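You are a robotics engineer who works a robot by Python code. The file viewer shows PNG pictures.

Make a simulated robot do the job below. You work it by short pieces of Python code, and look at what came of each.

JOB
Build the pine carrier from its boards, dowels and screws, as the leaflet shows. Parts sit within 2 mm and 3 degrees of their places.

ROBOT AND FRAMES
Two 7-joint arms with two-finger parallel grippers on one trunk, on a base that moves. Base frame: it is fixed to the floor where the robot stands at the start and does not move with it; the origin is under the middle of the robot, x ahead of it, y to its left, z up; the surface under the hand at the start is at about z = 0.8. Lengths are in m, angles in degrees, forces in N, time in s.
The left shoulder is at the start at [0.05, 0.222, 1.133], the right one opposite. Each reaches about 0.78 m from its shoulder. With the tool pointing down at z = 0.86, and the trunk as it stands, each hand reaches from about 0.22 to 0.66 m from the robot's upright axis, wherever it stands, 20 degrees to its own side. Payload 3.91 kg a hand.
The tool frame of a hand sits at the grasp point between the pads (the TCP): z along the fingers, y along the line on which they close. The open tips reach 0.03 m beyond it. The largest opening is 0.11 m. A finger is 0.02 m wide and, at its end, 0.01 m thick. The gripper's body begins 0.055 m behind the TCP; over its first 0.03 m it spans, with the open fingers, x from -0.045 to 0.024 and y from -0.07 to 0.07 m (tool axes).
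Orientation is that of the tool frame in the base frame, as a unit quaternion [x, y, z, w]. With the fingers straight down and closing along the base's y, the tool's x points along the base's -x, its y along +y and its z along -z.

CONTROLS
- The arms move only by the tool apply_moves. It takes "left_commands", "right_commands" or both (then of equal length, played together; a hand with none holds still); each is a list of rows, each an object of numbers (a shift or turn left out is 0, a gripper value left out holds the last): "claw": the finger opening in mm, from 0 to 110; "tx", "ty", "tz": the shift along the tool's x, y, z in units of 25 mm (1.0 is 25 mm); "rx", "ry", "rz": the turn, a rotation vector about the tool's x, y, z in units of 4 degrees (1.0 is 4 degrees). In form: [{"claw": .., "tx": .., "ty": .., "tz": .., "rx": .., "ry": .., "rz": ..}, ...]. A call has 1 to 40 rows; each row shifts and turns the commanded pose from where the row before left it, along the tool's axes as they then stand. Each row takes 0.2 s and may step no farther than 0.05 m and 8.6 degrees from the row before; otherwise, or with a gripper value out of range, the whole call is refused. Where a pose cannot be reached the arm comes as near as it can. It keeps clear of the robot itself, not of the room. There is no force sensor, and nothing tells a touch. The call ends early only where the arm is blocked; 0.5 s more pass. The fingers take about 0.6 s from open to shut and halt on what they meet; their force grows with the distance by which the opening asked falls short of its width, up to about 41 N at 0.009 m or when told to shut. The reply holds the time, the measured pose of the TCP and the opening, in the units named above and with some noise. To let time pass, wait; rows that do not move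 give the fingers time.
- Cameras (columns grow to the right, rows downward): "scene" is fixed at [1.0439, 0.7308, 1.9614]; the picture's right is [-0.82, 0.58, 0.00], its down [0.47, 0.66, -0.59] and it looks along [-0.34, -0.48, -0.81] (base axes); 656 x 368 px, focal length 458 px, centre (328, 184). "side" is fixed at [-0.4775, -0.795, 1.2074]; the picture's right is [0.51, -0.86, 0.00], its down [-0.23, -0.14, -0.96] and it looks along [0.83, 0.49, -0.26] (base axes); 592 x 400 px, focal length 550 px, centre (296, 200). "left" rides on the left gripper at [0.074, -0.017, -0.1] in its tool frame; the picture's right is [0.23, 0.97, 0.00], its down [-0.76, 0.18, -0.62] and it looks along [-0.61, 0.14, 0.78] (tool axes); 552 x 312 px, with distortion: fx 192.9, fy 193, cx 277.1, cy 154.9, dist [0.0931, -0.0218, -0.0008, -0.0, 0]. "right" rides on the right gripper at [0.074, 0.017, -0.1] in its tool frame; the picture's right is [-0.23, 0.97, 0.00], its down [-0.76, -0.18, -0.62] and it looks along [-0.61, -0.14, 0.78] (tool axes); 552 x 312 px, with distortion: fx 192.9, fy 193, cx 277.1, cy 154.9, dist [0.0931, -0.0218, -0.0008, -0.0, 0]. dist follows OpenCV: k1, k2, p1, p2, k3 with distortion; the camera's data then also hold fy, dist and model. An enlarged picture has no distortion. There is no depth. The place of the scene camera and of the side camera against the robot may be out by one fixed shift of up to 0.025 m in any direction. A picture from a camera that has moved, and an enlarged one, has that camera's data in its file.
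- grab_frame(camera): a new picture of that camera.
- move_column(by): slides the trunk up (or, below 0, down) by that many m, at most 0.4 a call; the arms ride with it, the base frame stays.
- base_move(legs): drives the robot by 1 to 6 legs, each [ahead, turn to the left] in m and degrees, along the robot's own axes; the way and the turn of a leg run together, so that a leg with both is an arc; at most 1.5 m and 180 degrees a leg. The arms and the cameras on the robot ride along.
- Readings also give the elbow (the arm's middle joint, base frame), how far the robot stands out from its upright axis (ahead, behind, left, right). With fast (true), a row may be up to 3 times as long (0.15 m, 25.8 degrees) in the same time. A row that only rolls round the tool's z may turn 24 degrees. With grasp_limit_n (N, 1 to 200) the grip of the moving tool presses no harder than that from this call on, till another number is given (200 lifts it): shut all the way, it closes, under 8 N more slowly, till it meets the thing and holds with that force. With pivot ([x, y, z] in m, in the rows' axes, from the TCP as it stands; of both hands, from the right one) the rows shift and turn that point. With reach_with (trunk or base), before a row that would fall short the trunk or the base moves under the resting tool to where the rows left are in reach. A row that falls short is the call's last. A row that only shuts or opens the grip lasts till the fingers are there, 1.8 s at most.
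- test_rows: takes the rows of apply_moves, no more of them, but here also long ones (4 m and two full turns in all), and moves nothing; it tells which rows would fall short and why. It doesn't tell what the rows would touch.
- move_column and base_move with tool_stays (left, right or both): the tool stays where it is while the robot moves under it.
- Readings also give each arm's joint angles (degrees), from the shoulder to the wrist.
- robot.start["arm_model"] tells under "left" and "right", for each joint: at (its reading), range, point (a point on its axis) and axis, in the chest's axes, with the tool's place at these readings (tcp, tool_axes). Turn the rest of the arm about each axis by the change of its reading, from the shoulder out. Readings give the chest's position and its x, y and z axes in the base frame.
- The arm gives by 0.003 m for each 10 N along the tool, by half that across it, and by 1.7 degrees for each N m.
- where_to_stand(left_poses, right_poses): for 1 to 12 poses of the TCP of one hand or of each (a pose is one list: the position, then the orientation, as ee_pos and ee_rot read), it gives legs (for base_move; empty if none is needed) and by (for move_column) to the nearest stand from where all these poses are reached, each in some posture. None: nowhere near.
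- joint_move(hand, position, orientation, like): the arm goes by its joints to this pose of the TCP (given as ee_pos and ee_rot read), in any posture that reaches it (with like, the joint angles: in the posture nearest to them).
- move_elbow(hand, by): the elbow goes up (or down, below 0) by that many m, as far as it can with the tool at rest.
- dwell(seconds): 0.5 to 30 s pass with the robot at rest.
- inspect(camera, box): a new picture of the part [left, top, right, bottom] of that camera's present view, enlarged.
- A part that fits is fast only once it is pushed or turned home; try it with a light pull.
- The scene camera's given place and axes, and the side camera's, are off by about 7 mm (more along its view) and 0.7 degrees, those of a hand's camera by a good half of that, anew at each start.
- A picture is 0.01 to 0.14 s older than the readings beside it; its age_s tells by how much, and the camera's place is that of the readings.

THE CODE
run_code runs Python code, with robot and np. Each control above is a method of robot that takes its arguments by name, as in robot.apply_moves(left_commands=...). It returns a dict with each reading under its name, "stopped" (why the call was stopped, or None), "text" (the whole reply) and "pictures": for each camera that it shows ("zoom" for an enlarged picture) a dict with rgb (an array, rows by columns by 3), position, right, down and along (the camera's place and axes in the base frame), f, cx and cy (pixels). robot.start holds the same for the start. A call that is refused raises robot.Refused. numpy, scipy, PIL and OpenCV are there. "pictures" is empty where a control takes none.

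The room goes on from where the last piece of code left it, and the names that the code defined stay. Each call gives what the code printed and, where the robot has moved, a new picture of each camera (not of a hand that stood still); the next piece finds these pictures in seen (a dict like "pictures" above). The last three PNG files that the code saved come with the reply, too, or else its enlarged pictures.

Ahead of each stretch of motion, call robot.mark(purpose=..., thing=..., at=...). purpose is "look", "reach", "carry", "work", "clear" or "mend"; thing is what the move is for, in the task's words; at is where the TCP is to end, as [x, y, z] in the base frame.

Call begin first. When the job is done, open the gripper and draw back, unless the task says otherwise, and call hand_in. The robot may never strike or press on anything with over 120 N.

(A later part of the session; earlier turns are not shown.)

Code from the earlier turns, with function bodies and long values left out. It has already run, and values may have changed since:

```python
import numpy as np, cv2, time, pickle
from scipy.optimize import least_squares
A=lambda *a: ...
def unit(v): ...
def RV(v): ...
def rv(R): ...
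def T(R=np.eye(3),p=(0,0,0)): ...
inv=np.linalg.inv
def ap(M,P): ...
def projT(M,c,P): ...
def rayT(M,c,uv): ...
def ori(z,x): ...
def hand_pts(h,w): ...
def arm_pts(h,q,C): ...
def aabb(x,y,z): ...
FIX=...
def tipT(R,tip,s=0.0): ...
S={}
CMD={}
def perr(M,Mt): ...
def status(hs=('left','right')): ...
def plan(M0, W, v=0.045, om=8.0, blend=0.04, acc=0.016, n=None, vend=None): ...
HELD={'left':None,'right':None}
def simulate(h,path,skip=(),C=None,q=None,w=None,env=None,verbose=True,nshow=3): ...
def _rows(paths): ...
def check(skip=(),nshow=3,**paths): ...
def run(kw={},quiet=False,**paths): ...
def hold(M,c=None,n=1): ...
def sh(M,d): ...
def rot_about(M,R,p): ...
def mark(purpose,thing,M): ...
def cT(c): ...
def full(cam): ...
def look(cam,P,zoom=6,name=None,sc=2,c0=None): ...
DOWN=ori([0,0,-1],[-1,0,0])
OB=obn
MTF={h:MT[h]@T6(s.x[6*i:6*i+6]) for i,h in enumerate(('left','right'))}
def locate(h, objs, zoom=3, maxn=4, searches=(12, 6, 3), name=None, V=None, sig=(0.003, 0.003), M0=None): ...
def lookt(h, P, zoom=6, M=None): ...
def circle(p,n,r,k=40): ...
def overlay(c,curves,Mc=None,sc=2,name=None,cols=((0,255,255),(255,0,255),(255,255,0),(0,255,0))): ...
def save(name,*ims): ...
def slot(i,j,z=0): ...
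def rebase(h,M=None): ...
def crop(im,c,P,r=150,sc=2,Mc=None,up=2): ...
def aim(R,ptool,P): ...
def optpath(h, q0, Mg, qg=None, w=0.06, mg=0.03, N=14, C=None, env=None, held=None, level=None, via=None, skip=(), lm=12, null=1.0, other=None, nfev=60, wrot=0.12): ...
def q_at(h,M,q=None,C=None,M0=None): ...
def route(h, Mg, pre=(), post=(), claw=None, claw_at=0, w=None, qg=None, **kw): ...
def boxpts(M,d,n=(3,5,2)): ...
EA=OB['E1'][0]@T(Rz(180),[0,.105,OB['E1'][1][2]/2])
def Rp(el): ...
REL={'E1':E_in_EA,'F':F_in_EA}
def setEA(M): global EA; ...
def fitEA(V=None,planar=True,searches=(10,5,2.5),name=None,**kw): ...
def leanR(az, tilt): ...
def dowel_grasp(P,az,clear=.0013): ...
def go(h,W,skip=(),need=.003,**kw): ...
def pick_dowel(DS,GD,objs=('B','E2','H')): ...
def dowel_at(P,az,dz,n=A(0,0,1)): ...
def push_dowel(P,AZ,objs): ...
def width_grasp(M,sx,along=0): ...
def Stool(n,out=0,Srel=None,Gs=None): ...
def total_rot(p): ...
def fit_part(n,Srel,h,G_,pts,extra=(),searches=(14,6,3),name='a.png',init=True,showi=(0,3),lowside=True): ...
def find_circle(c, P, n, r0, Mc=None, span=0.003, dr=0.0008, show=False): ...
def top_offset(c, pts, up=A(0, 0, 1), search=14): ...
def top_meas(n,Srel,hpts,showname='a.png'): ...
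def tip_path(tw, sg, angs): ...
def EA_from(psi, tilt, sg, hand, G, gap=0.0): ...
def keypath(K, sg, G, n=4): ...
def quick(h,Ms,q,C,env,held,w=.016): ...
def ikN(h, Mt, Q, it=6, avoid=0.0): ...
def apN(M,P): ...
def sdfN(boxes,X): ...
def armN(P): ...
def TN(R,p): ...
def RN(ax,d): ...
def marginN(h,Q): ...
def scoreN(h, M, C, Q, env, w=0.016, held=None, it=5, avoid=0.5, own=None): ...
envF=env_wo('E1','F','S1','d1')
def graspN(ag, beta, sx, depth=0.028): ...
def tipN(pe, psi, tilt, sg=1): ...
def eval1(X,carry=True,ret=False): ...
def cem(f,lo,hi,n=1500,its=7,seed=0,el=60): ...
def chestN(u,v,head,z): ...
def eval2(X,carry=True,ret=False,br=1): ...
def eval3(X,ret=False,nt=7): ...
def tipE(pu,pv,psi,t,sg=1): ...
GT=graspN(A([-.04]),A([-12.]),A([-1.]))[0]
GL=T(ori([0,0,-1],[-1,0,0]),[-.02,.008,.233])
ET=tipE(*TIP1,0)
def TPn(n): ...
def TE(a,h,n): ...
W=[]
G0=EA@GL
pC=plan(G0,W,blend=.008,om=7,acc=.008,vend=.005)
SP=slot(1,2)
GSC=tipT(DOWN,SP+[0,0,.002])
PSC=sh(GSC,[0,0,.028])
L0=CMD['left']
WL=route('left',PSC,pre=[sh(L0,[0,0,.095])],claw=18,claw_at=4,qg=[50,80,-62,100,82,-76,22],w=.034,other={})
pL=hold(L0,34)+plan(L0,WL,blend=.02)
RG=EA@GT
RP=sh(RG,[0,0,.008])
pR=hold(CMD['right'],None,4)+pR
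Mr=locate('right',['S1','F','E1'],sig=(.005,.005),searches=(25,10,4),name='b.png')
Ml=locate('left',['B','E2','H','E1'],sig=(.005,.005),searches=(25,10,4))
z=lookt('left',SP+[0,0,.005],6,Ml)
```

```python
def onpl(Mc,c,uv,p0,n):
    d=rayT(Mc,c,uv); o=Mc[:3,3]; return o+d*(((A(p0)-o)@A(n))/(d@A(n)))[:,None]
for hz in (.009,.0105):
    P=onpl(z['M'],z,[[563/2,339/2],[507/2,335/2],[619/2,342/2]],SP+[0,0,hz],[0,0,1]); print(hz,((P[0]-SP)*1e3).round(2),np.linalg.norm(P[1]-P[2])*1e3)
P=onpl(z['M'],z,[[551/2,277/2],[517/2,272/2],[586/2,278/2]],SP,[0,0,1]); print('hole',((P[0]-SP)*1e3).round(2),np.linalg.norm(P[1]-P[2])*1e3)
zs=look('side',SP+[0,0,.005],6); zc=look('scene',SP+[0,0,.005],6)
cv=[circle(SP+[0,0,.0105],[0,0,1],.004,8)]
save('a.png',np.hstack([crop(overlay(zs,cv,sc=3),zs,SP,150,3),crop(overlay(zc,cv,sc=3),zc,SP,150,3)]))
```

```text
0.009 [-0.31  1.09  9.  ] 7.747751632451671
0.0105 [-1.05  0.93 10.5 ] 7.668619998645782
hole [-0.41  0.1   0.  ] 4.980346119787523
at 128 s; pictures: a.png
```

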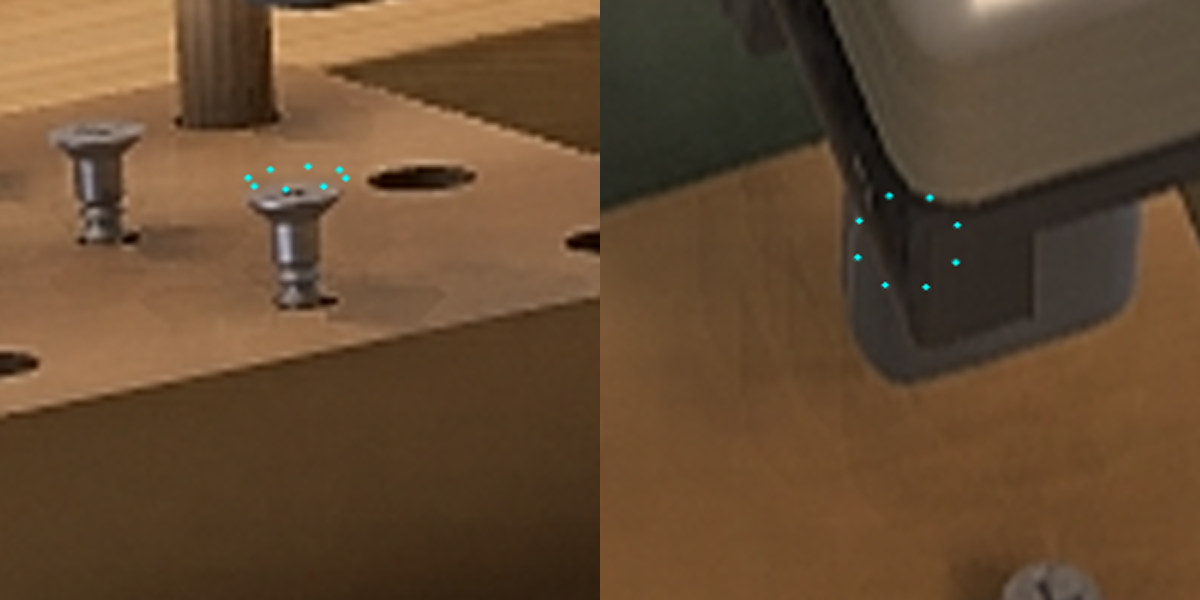

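```python
def gap2(pl,Ql,pr,Qr,wl=.02,wr=.02):
    n=max(len(pl),len(pr)); b=(9,)
    for i in range(n):
        X=[]
        for h,p,Q,w in (('left',pl,Ql,wl),('right',pr,Qr,wr)):
            j=min(i,len(p)-1); a,r,nm=hand_pts(h,w); a2,r2,n2=arm_pts(h,Q[j],S['C'])
            if HELD[h] is not None: a=np.vstack([a,HELD[h]]); r=np.r_[r,np.zeros(len(HELD[h]))]; nm=nm+['held']*len(HELD[h])
            X.append((np.vstack([ap(p[j][0],a),a2]),np.r_[r,r2],nm+n2))
        D=np.linalg.norm(X[0][0][:,None]-X[1][0][None],axis=2)-X[0][1][:,None]-X[1][1][None]; k=np.unravel_index(D.argmin(),D.shape)
        if D[k]<b[0]: b=(round(float(D[k]),3),X[0][2][k[0]],X[1][2][k[1]],i)
    return b
def tipAbout(E0,t,sg=1,dz=0):
    p=ap(E0,[sg*.09,0,-.0156]); return sh(rot_about(E0,RV(E0[:3,1]*np.radians(sg*t)),p),[0,0,dz])
rebase('left'); rebase('right'); E0=EA.copy()
GSC=tipT(DOWN,SP+[-.0004,.0003,.0016]); RG=EA@GT
ES=tipAbout(E0,90); scr=ap(ES,[-.082,.064,-.0156]); nS=ES[:3,2]; RS=ori(nS,[-1,0,0])
LST=tipT(RS,scr-nS*.13)
APT=np.vstack([boxpts(REL[n],OB[n][1],(5,6,2)) for n in REL]); HELD['right']=ap(inv(GT),APT); HELD['left']=A([[0,0,.03],[0,0,.065]])
pL1=plan(CMD['left'],[GSC],acc=.007); pR1=plan(CMD['right'],[RG],acc=.004,n=len(pL1))
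pL2=plan(GSC,[sh(GSC,[0,0,.05]),T(RV(rv(RS@DOWN.T)*.5)@DOWN,[.59,.40,.97]),LST],blend=.015,om=7,acc=.01)
pR2=plan(RG,[tipAbout(E0,t,dz=-.001*min(1,t/10))@GT for t in np.arange(3,76,3)],blend=0,v=.025,om=5,acc=.006)
QL,_=simulate('left',pL2,env=envF,w=.008,skip=('pins','block')); QR,_=simulate('right',pR2,env=envF,skip=(('held','bench'),),w=.016); print(gap2(pL2,QL,pR2,QR))
print([np.degrees(q).round() for q in QR[::3]]); print([np.degrees(q).round() for q in QL[::3]])
R_,n_=_rows(dict(left=pL1+pL2,right=pR1+pR2)); print(n_,robot.test_rows(**R_)['text'])
save('a.png',np.zeros((10,10,3),np.uint8))
```

```text
left 18 rows; ik err 0.0 mm; limit margin (0, 5, 16); q end [ 35.  60. -62.  78. 164. -79. -27.] clear [(7, 'held', 'bench', 0), (102, 'body', 'bench', 17), (108, 'tip', 'H', 0)]
right 19 rows; ik err 0.0 mm; limit margin (8, 4, 11); q end [  -1.   66.  -35.  115.  -25.   48. -113.] clear [(23, 'held', 'sheet', 18), (29, 'held', 'plate', 18), (53, 'held', 'gusset', 18)]
(0.045, 'held', 'held', 14)
[array([  79.,  -14.,  -79.,   84., -104.,   89.,   10.]), array([  76.,    1.,  -76.,  103., -106.,   84.,   13.]), array([  68.,   21.,  -69.,  123., -108.,   74.,   11.]), array([  54.,   43.,  -62.,  135., -105.,   56.,   -4.]), array([ 36.,  64., -56., 135., -79.,  34., -42.]), array([  8.,  69., -40., 123., -35.,  38., -99.]), array([  -1.,   66.,  -35.,  115.,  -25.,   48., -113.])]
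[array([ 65.,  76., -94.,  99.,  78., -63.,  27.]), array([ 69.,  80., -90., 102.,  90., -67.,  19.]), array([ 68.,  81., -88.,  95., 115., -67.,   3.]), array([ 64.,  79., -87.,  89., 137., -71., -11.]), array([ 57.,  72., -86.,  84., 157., -72., -23.]), array([ 37.,  62., -64.,  80., 162., -78., -26.])]
22 every row is in reach
at 128 s; pictures: scene, side, a.png
```

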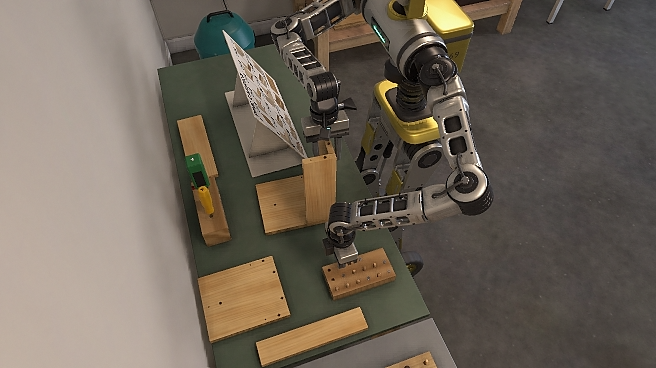

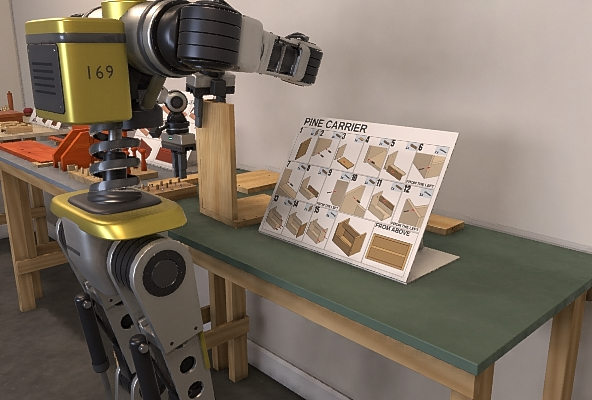

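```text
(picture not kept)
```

```python
L1=sh(GSC,[0,0,.05]); q1_=q_at('left',L1)
envL=dict(envF); envL['asm']=aabb((.51,.75),(-.2,.2),(.8,1.0))
Wl=optpath('left',q1_,LST,[55,75,-95,85,5,70,135],w=.008,env=envL,other={})
pL2=plan(GSC,[L1]+Wl,blend=.012,om=8,acc=.01)
QL,_=simulate('left',pL2,env=envF,w=.008,skip=('pins','block')); 
pR2=plan(RG,[tipAbout(E0,t,dz=-.001*min(1,t/10))@GT for t in np.arange(3,76,3)],blend=0,v=.025,om=5,acc=.006); QR,_=simulate('right',pR2,env=envF,skip=(('held','bench'),),w=.016)
print(gap2(pL2,QL,pR2,QR)); print([np.degrees(q).round() for q in QL[::3]]); print([m[:3,3].round(2) for m,_ in pL2[::3]])
R_,n_=_rows(dict(left=pL1+pL2,right=pR1+pR2)); print(n_,robot.test_rows(**R_)['text'])
save('a.png',np.zeros((10,10,3),np.uint8))
```

```text
optpath left costs [0.022] len 0.28 q end [  74.   59. -121.   78.   12.   78.  133.]
left 21 rows; ik err 0.0 mm; limit margin (13, 3, 18); q end [  81.   56. -133.   78.   19.   80.  128.] clear [(7, 'held', 'bench', 0), (51, 'body', 'bench', 11), (97, 'held', 'E2', 6)]
right 19 rows; ik err 0.0 mm; limit margin (8, 4, 11); q end [  -1.   66.  -35.  115.  -25.   48. -113.] clear [(23, 'held', 'sheet', 18), (29, 'held', 'plate', 18), (53, 'held', 'gusset', 18)]
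(0.036, 'finger', 'held', 7)
[array([ 65.,  76., -94.,  99.,  78., -63.,  27.]), array([ 67.,  75., -92., 104.,  78., -63.,  37.]), array([ 60.,  74., -92., 111.,  63., -39.,  59.]), array([ 48.,  74., -89., 109.,  48.,  -9.,  73.]), array([  70.,   71., -122.,  101.,   41.,   27.,   88.]), array([  79.,   67., -132.,   90.,   24.,   55.,  113.]), array([  81.,   59., -134.,   81.,   20.,   75.,  125.])]
[array([0.58, 0.46, 0.87]), array([0.61, 0.42, 0.9 ]), array([0.63, 0.35, 0.89]), array([0.63, 0.31, 0.88]), array([0.62, 0.3 , 0.9 ]), array([0.61, 0.29, 0.94]), array([0.6 , 0.28, 0.97])]
24 every row is in reach
at 128 s; pictures: scene, side, a.png
```

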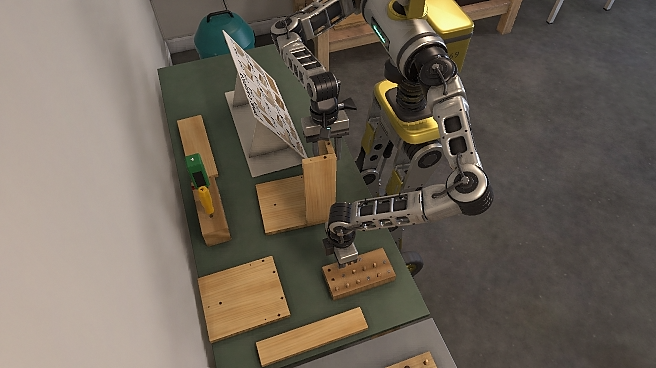

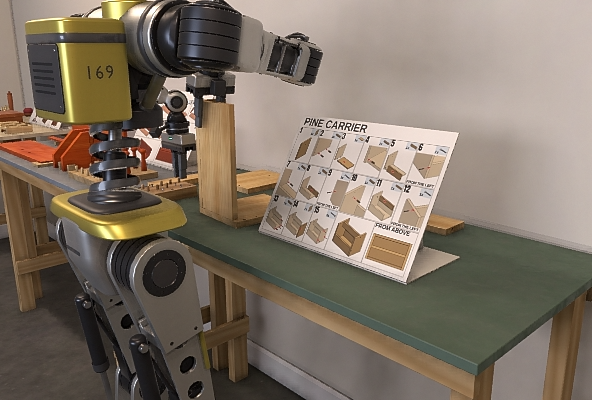

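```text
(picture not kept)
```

```python
mark('reach','screw and floor',GSC)
run(left=pL1+hold(GSC,0),right=pR1+hold(RG,0))
mark('carry','frame (tip it onto its edge) and screw',pR2[-1][0])
r=run(left=plan(GSC,[L1],acc=.006,v=.015),right=pR2)
setEA(CMD['right']@inv(GT)); fitEA(planar=False,name='b.png',searches=(16,8,3))
print('hand in EA',perr(inv(EA)@CMD['right'],GT), 'low edge',ap(EA,[[.09,0,-.0156],[.09,.21,-.0156]]))
zs=look('side',ap(L1,[0,0,.04]),6); z=lookt('left',ap(L1,[0,0,.04]),5,L1)
save('a.png',cv2.resize(zs['rgb'],None,fx=1.6,fy=1.6),cv2.resize(z['rgb'],None,fx=1.7,fy=1.7))
```

```text
left joints allow a turn about the tool's z of : [190.0, -140.0]
right joints allow a turn about the tool's z of : [170.0, -180.0]
left [0.5828 0.4649 0.8614] w 6.2 q [ 63.  76. -94.  98.  78. -61.  26.] err mm [ 1.3  2.8 -0.7] deg [ 0.02 -0.11 -0.06]
right [0.5394 0.2511 1.0554] w 15.9 q [  80.  -15.  -80.   82. -104.   89.   10.] err mm [-0.4  1.8  0. ] deg [ 0.13 -0.03  0.24]
chest [0.212  0.0523 1.2369] head -0.22 t 129.7
left joints allow a turn about the tool's z of : [190.0, -140.0]
right joints allow a turn about the tool's z of : [310.0, -90.0]
left [0.5811 0.4649 0.9113] w 6.2 q [ 74.  80. -97. 104.  81. -68.  26.] err mm [-0.4  2.8 -0.8] deg [ 0.02 -0.11 -0.06]
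right [ 0.5093 -0.09    0.9895] w 15.9 q [  -4.   64.  -31.  115.  -27.   49. -111.] err mm [-0.2  2.6 -1. ] deg [ 1.66 -0.22 -0.03]
chest [0.2128 0.052  1.2323] head -0.22 t 133.8
fit ['E1', 'F', 'S1'] moved mm [-0.01 -0.54  0.62] deg [0.21 0.16 0.2 ] n 228 sd [0.1 0.1 0.1 0.5 1.2 1.1]
   med px 0.40, share within 1 px 0.83
   End A centre [0.6253 0.1193 0.8905] a [-0.025 -0.254 -0.967] n [-0.081 -0.963  0.256] psi 84.46
hand in EA (array([ 0.0454, -0.6838, -0.9082]), array([ 0.2411, -0.1956,  0.1193])) low edge [[0.5197 0.1203 0.7998]
 [0.7289 0.1025 0.7992]]
at 134 s; pictures: scene, right, left, side, b.png, a.png
```

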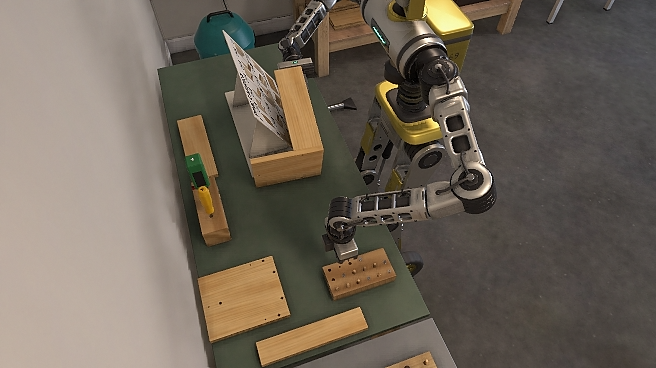

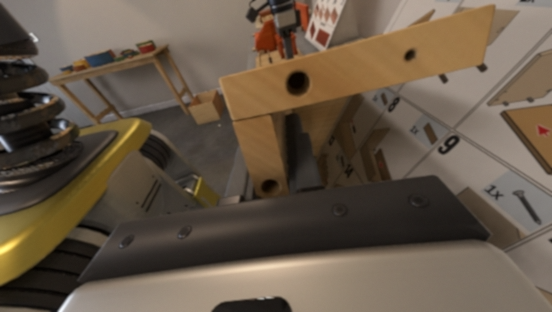

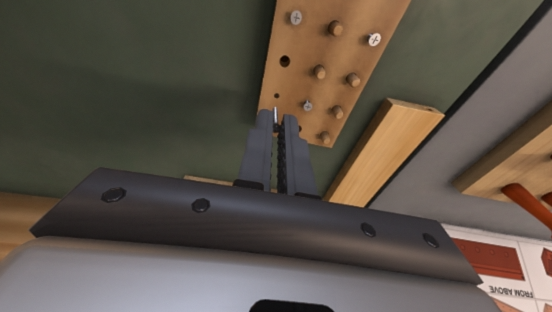

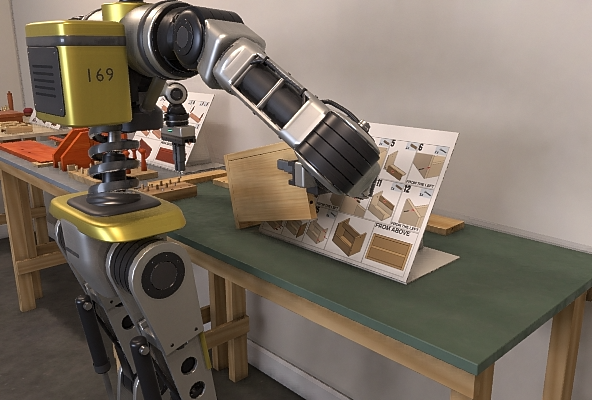

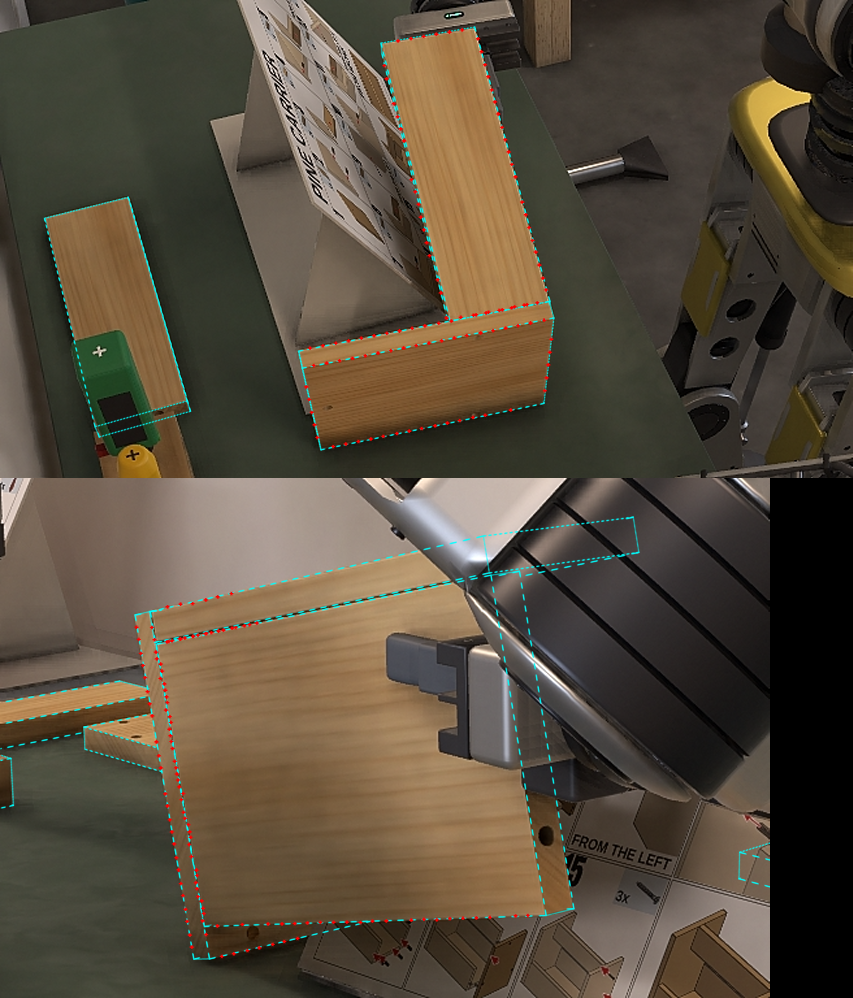

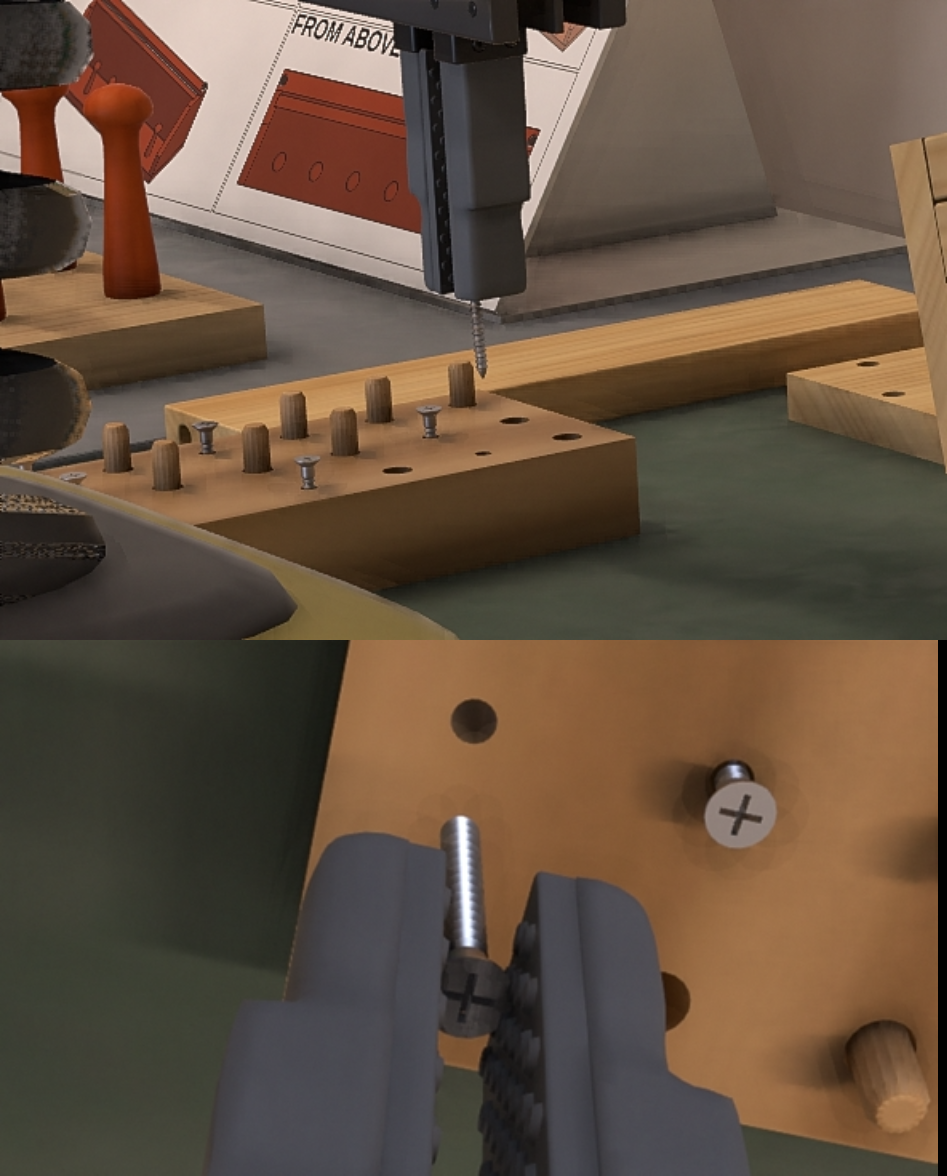

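```python
Ml=locate('left',['B','E2','H'],sig=(.005,.005),searches=(25,10,4)); print(perr(Ml,L1))
z['M']=Ml@MTF['left']
def px(p,s,oy=0): return (A(p)-[0,oy]+.5)/s-.5
def fit_screw(obs,Mt,x0=None,L=.035):
    # obs: (view, pixel, distance from the head top or None for 'somewhere on the axis')
    def pts(x,s): ax=unit([x[3],x[4],1]); return ap(Mt,x[:3]+np.outer(np.atleast_1d(s),ax))
    def f(x):
        r=[[(x[1])/.0005,(x[2]-.0226)/.001,(x[5]-L)/.002]]
        for c,uv,s in obs:
            Mc=c['M'] if 'M' in c else cT(c); k=c['f']/np.linalg.norm(Mc[:3,3]-Mt[:3,3])*(.0001 if 'M' in c else .0004)
            if s is None: a,b=projT(Mc,c,pts(x,[0,x[5]])); d=unit(b-a); r.append([((uv-a)@A(-d[1],d[0]))/k])
            else: r.append((projT(Mc,c,pts(x,x[5] if s=='tip' else s))[0]-uv)/k)
        return np.concatenate(r)
    s=least_squares(f,A(0,0,.0226,0,0,L),x_scale=[.001]*3+[.03]*2+[.001]); x=s.x; ax=unit([x[3],x[4],1])
    print('head mm',(x[:3]*1e3).round(2),'tilt deg',np.degrees(x[3:5]).round(1),'L %.1f'%(x[5]*1e3),'tip',((x[:3]+ax*x[5])*1e3).round(2),'res',s.fun.round(1)); return x[:3],ax,x[5]
OBS=[(zs,px((483,378),1.6),'tip'),(zs,px((475,304),1.6),None),(z,px((472,996),1.7,640),0.),(z,px((460,826),1.7,640),None)]
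SH,SA,SL=fit_screw(OBS,Ml)
zc=look('scene',ap(Ml,[0,0,.045]),6); ln=ap(Ml,SH+np.outer(np.linspace(0,SL,8),SA))
fing=[ap(Ml,[[x_,y_,.03] for x_ in (-.01,.01) for y_ in (-.0131,-.0031,.0031,.0131)])]
save('a.png',np.hstack([crop(overlay(zs,[ln]+fing,sc=3),zs,ln[3],150,3),crop(overlay(zc,[ln]+fing,sc=3),zc,ln[3],150,3)]))
# the leaflet against the model, from the right hand's camera
Mr=locate('right',['S1','F','E1'],sig=(.005,.02),searches=(25,10,4)); print(perr(inv(EA)@Mr,GT))
c=full('right'); c['M']=Mr@MTF['right']; Ms,ds=FIX['sheet']
overlay(c,[ap(Ms,[[-.003,y,zz] for y in np.linspace(-.212,.212,40) for zz in (-.151,.151)]+[[-.003,.212,zz] for zz in np.linspace(-.151,.151,30)])],name='b.png')
```

```text
locate left seen-read mm [ 1.07 -3.26 -0.21] deg [ 0.19 -0.03  0.08] n 187 med 0.15 sd [0.36 0.11 0.2  1.34 2.1  1.08]
(array([ 0.6491, -0.4357, -1.0264]), array([ 0.2035, -0.1408,  0.0228]))
head mm [ 1.09  0.37 22.41] tilt deg [-1.9 -2.2] L 34.6 tip [-0.05 -0.97 56.95] res [ 0.7 -0.2 -0.2  0.1  0.  -0.2 -0.2 -0.  -0. ]
locate right seen-read mm [ 0.2  -2.41  0.63] deg [-0.32 -0.23  0.15] n 146 med 0.31 sd [0.19 0.19 0.1  0.48 2.19 4.81]
(array([ 0.3661, -0.7212, -1.2329]), array([0.1989, 1.1802, 0.4732]))
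at 134 s; pictures: a.png, b.png
```

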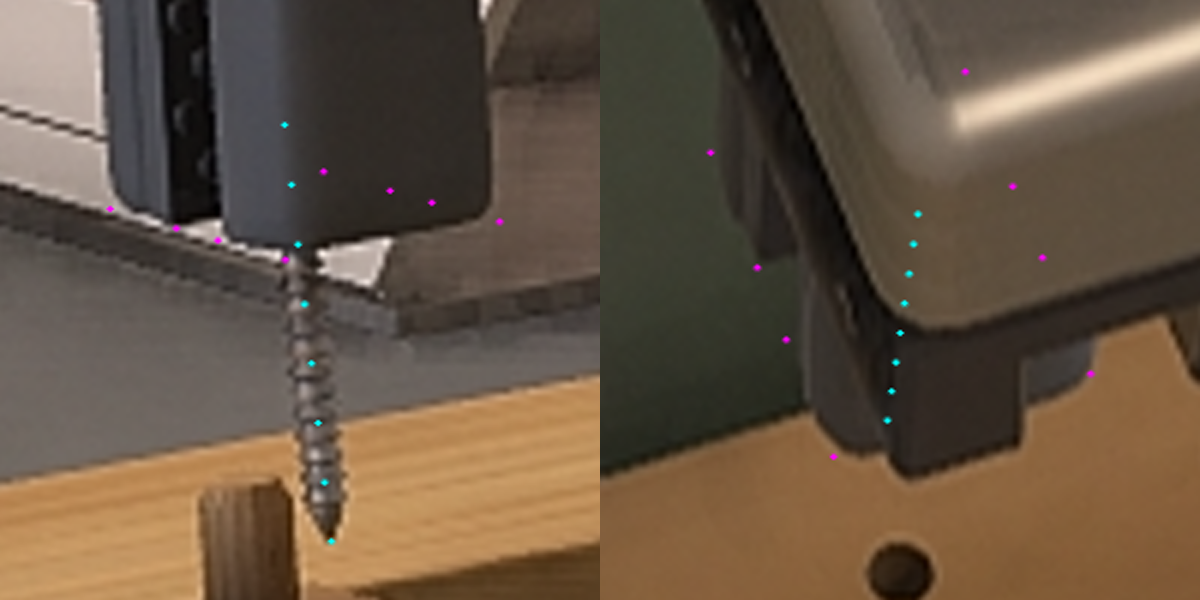

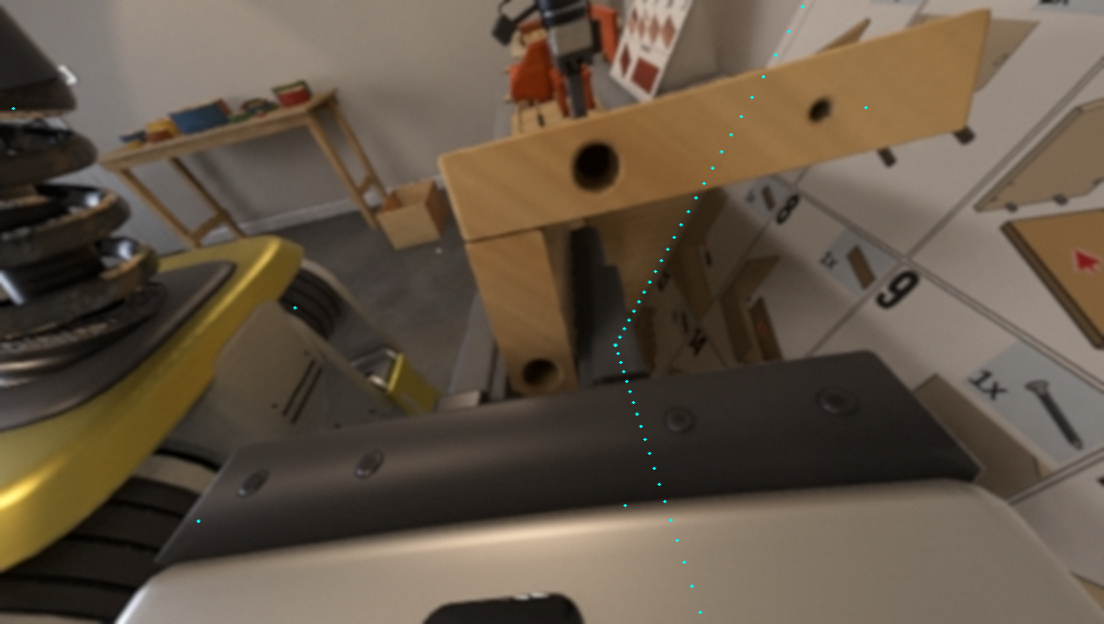

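```python
def screw_at(P,n,d,R0):
    # tool pose with the screw's tip d before P, its axis along n
    R=RV(np.cross(R0@SA,n))@R0; return aim(R,SH+SA*SL,P-n*d)
rebase('left'); 
ES=tipAbout(E0,90); scr=ap(ES,[-.082,.064,-.0156]); nS=ES[:3,2]
LI=screw_at(scr,nS,.015,RS); LST=screw_at(scr,nS,.06,RS)
HELD['left']=A([SH,SH+SA*SL])
Wl=optpath('left',S['leftq'],LST,[55,70,-100,88,10,62,133],w=.008,env=envL,other={},mg=.04)
pL=plan(CMD['left'],Wl+[LI],blend=.012,om=8,acc=.012,vend=.008)
pR=plan(CMD['right'],[tipAbout(E0,t,dz=-.001)@GT for t in np.arange(78,91,3)],blend=0,v=.02,om=4,acc=.006)
QL,_=simulate('left',pL,env=envF,w=.008); QR,_=simulate('right',pR,env=envF,skip=(('held','bench'),),w=.016)
print(gap2(pL[:-3],QL,pR,QR)); print([np.degrees(q).round() for q in QL[::3]]); print([m[:3,3].round(2) for m,_ in pL[::3]])
R_,n_=_rows(dict(left=pL,right=pR)); t=robot.test_rows(**R_)['text']; print(n_,t); assert 'every row' in t and gap2(pL[:-3],QL,pR,QR)[0]>.015
mark('carry','screw',LI)
r=run(left=pL,right=pR)
setEA(ES); fitEA(planar=False,name='b.png',searches=(16,8,3)); print('low edge',ap(EA,[[.09,0,-.0156],[.09,.21,-.0156]]))
Ml=locate('left',['E1','S1','F'],sig=(.005,.005),searches=(25,10,4),name='a.png'); print(perr(Ml,LI))
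```

```text
optpath left costs [0.024] len 0.31 q end [  70.   59. -113.   85.    6.   70.  138.]
left 21 rows; ik err 0.0 mm; limit margin (26, 3, 16); q end [  75.   54. -120.   89.   12.   63.  133.] clear [(12, 'held', 'pins', 0), (26, 'held', 'block', 0), (40, 'held', 'bench', 5)]
right 7 rows; ik err 0.0 mm; limit margin (30, 4, 0); q end [  -7.   52.  -30.   91.  -21.   73. -125.] clear [(14, 'held', 'sheet', 6), (16, 'held', 'plate', 6), (34, 'body', 'gusset', 6)]
(0.064, 'held', 'held', 17)
[array([ 74.,  79., -97., 105.,  81., -68.,  29.]), array([ 71.,  74., -97., 110.,  72., -54.,  49.]), array([ 60.,  74., -96., 114.,  48., -27.,  73.]), array([ 48.,  74., -92., 109.,  36.,   4.,  85.]), array([  65.,   70., -114.,   99.,   23.,   35.,  105.]), array([  73.,   63., -120.,   90.,   13.,   58.,  126.]), array([  75.,   56., -120.,   87.,   11.,   67.,  134.])]
[array([0.59, 0.45, 0.91]), array([0.62, 0.38, 0.9 ]), array([0.63, 0.32, 0.89]), array([0.63, 0.29, 0.89]), array([0.61, 0.27, 0.92]), array([0.6 , 0.25, 0.95]), array([0.59, 0.21, 0.97])]
21 every row is in reach
left joints allow a turn about the tool's z of : [350.0, -50.0]
right joints allow a turn about the tool's z of : [330.0, -80.0]
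left [0.5934 0.1893 0.9751] w 6.2 q [  75.   54. -121.   89.   13.   64.  133.] err mm [1.1 3.  2.1] deg [-0.49  0.2   0.11]
right [ 0.5066 -0.1329  0.9261] w 15.9 q [  -6.   51.  -31.   90.  -20.   75. -126.] err mm [ 0.8  1.9 -2.7] deg [ 1.48 -0.19  0.29]
chest [0.214  0.0522 1.2353] head -0.22 t 138.4
fit ['E1', 'F', 'S1'] moved mm [ 0.2  -0.96 -0.4 ] deg [0.46 0.14 0.16] n 124 sd [0.1 0.2 0.1 0.9 1.8 1.3]
   med px 0.23, share within 1 px 0.95
   End A centre [0.6235 0.0951 0.8899] a [-0.002  0.008 -1.   ] n [-0.086 -0.996 -0.008] psi -73.36
low edge [[0.52   0.1204 0.8004]
 [0.7292 0.1024 0.7997]]
locate left seen-read mm [ 1.54 -1.39  1.48] deg [ 0.26  0.35 -0.16] n 202 med 0.23 sd [0.12 0.1  0.06 0.49 0.43 1.41]
(array([2.5949, 1.6287, 3.5432]), array([-0.2283,  0.5456, -0.0527]))
at 138 s; pictures: scene, right, left, side, b.png, a.png
```

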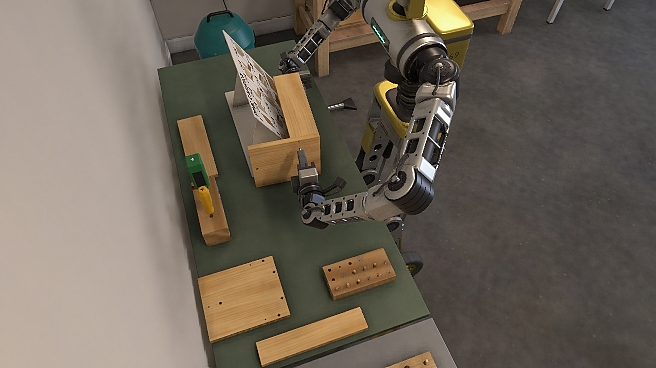

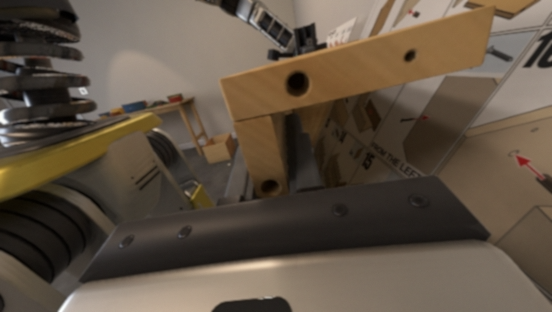

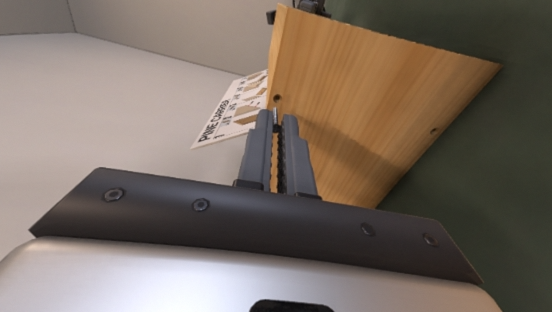

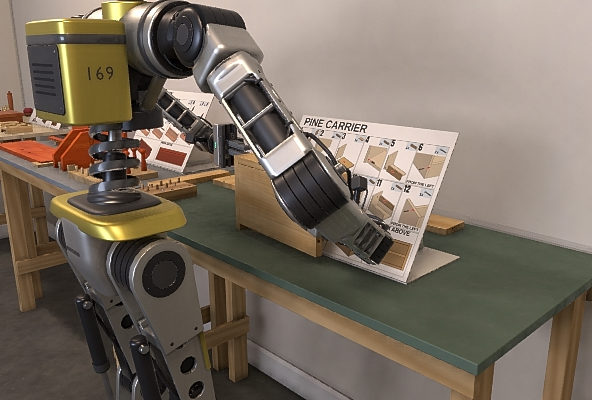

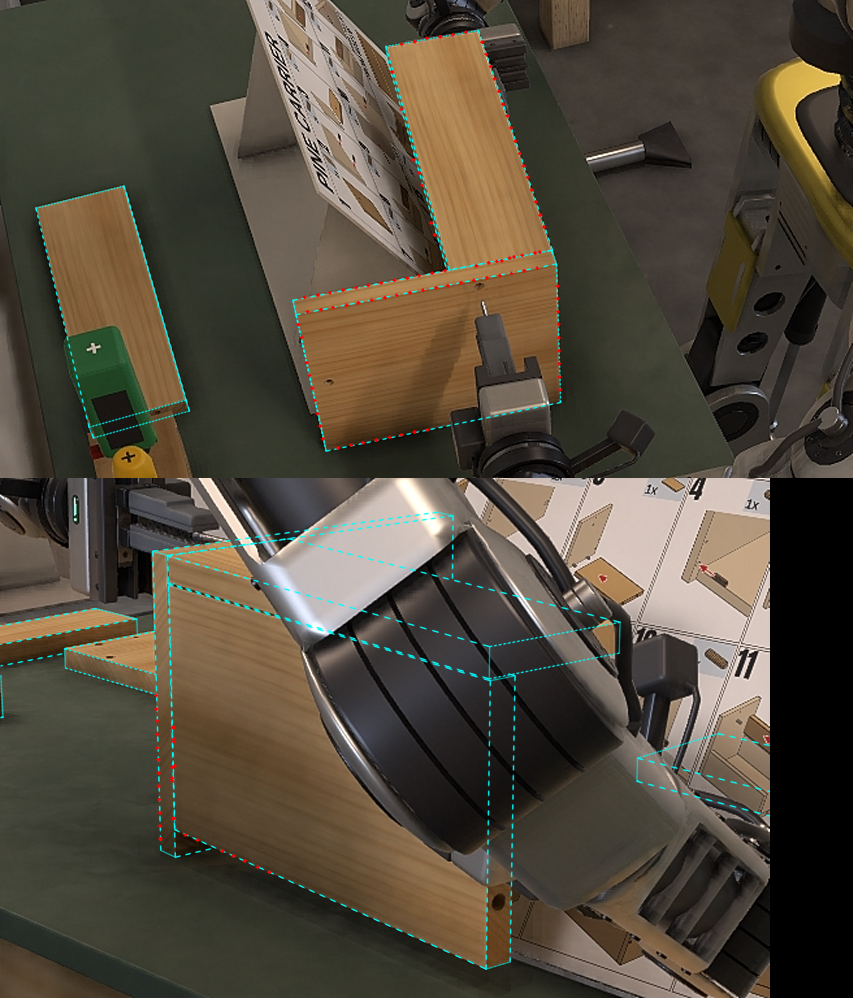

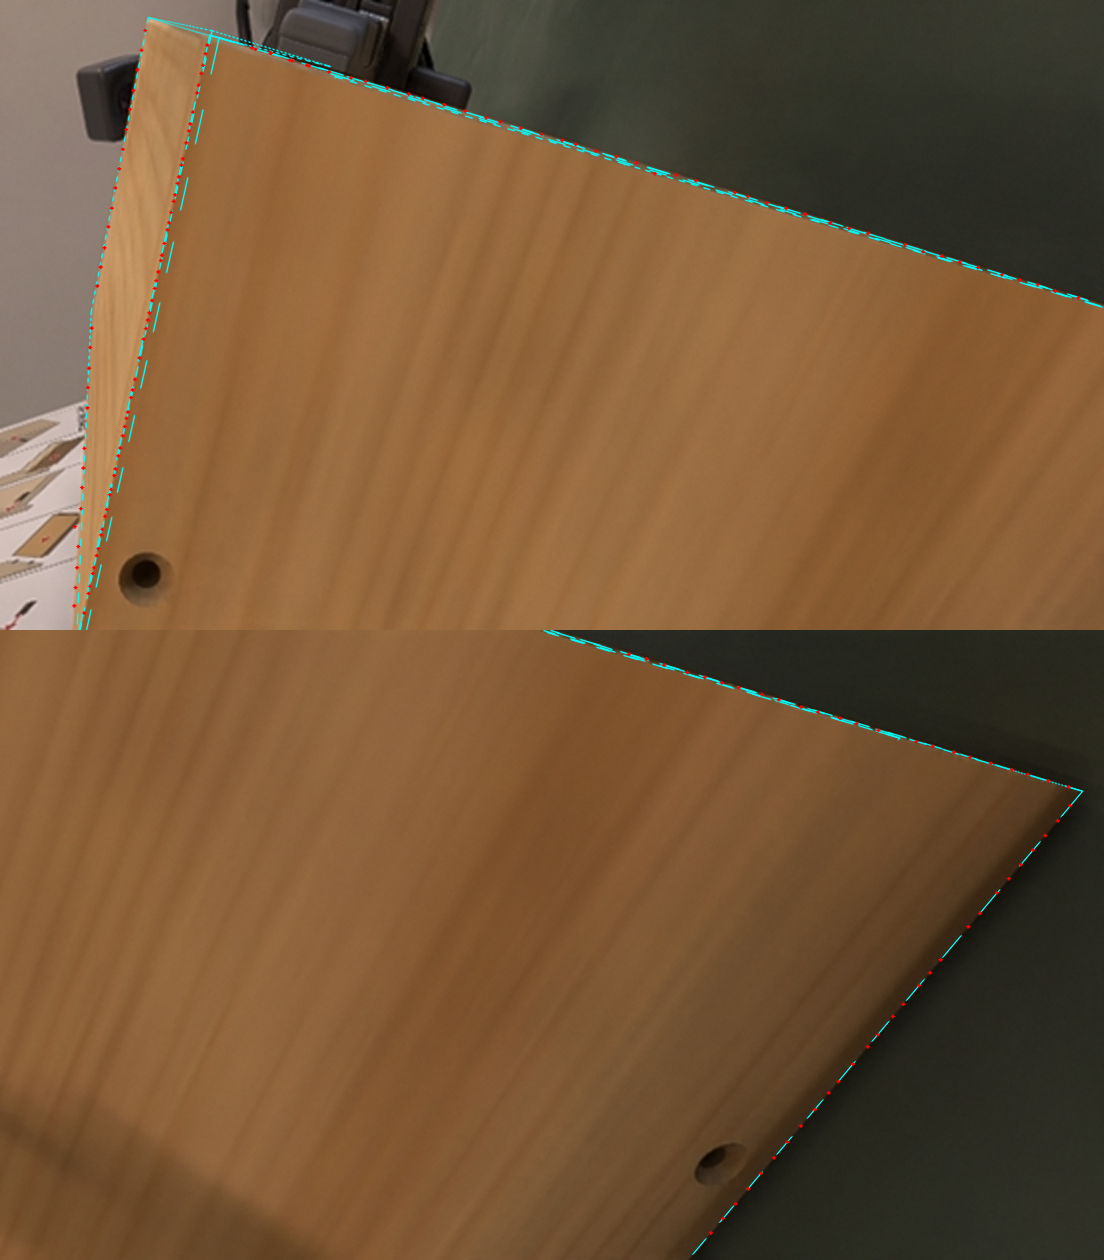

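```python
def scr_show(Mt,P,n,name='a.png',cams=('scene',)):
    ln=ap(Mt,SH+np.outer([0,SL*.5,SL],SA)); cv=[circle(P,n,.004,16),ln,P+np.outer([0],n)]; m=(P+ln[1])/2
    z=lookt('left',m,6,Mt); ims=[overlay(z,cv,sc=2)[:600]]; V=[z]
    for cam in cams:
        zc=look(cam,m,6); V.append(zc); im=crop(overlay(zc,cv,sc=4),zc,m,300,4,up=1); ims.append(np.pad(im,((0,600-im.shape[0]),(0,0),(0,0))))
    save(name,np.hstack(ims)); return V
scr=ap(EA,[-.082,.064,-.0156]); nS=EA[:3,2]
print('tip in EA',ap(inv(EA),ap(Ml,SH+SA*SL))*1e3,'axis',inv(EA)[:3,:3]@Ml[:3,:3]@SA)
V=scr_show(Ml,scr,nS)
```

```text
tip in EA [-85.3082  66.266  -33.8067] axis [-0.0127 -0.0038  0.9999]
at 138 s; pictures: a.png
```

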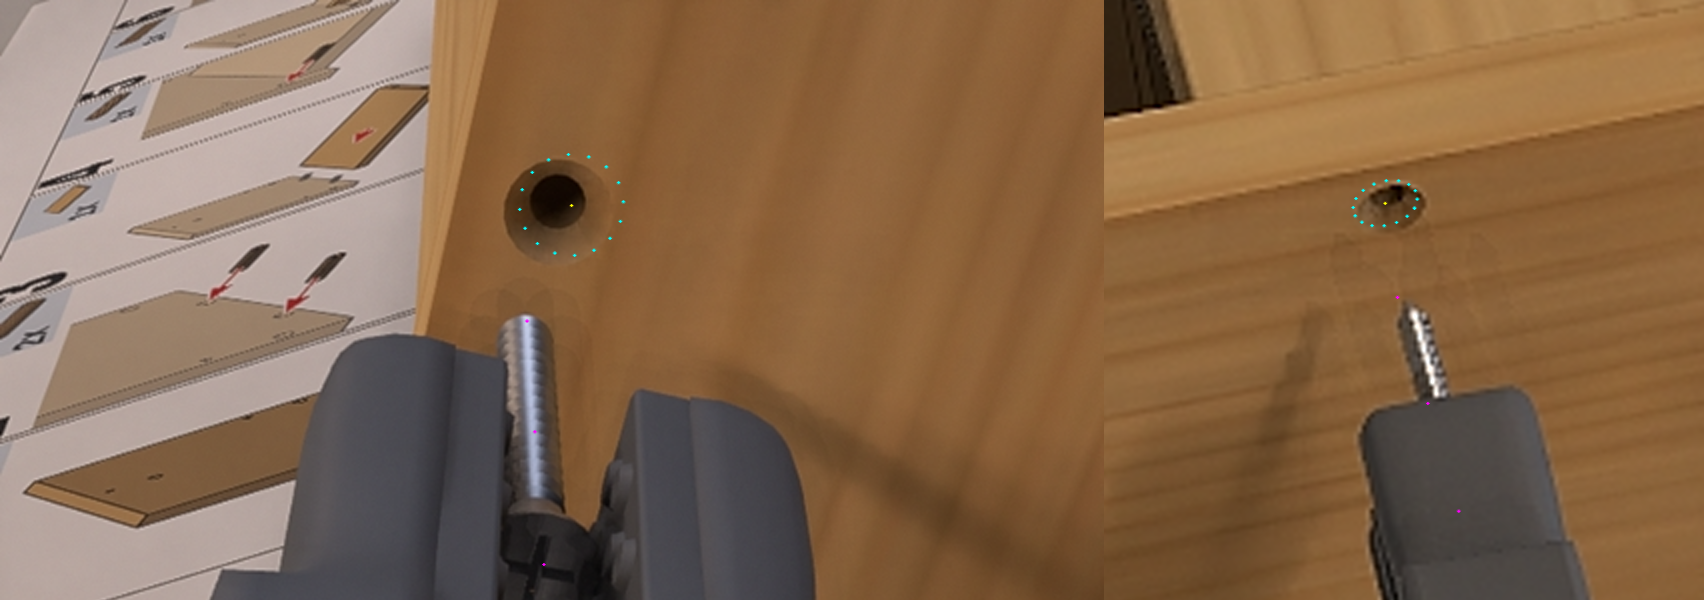

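```python
Ph=onpl(V[0]['M'],V[0],[px((558,211),2)],scr,nS)[0]; print(ap(inv(EA),Ph)*1e3)
rebase('left'); I0=screw_at(Ph,nS,.004,Ml[:3,:3]); I1=screw_at(Ph,nS,-.0175,Ml[:3,:3])
mark('work','screw',I1)
r=run(left=plan(CMD['left'],[I0],acc=.004,v=.008)+plan(I0,[I1],acc=.003,v=.004))
Ml=locate('left',['E1','S1','F'],sig=(.005,.005),searches=(25,10,4)); print(perr(Ml,I1))
print('tip in EA',ap(inv(EA),ap(Ml,SH+SA*SL))*1e3,'axis',inv(EA)[:3,:3]@Ml[:3,:3]@SA)
V=scr_show(Ml,scr,nS); status(('right',))
```

```text
[-82.8733  64.6795 -15.6   ]
left joints allow a turn about the tool's z of : [360.0, -50.0]
left [0.5886 0.1548 0.9735] w 6.2 q [  74.   51. -119.   92.   14.   58.  132.] err mm [-1.5  2.3 -1.1] deg [-0.41 -0.4  -0.07]
chest [0.2139 0.0524 1.2353] head -0.22 t 140.5
locate left seen-read mm [-3.31 -1.43  1.46] deg [ 0.22 -0.01  0.1 ] n 95 med 0.28 sd [1.46 0.23 0.08 0.48 1.74 2.9 ]
(array([-4.7762,  0.8665,  0.3739]), array([-0.1886, -0.4084,  0.0226]))
tip in EA [-83.3671  59.8794   1.4466] axis [-0.0027  0.0004  1.    ]
right [ 0.5065 -0.1329  0.926 ] w 15.9 q [  -6.   51.  -31.   90.  -20.   75. -126.] err mm [ 0.7  1.8 -2.8] deg [ 1.49 -0.17  0.16]
chest [0.2139 0.0524 1.2353] head -0.22 t 140.5
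at 141 s; pictures: scene, left, side, a.png
```

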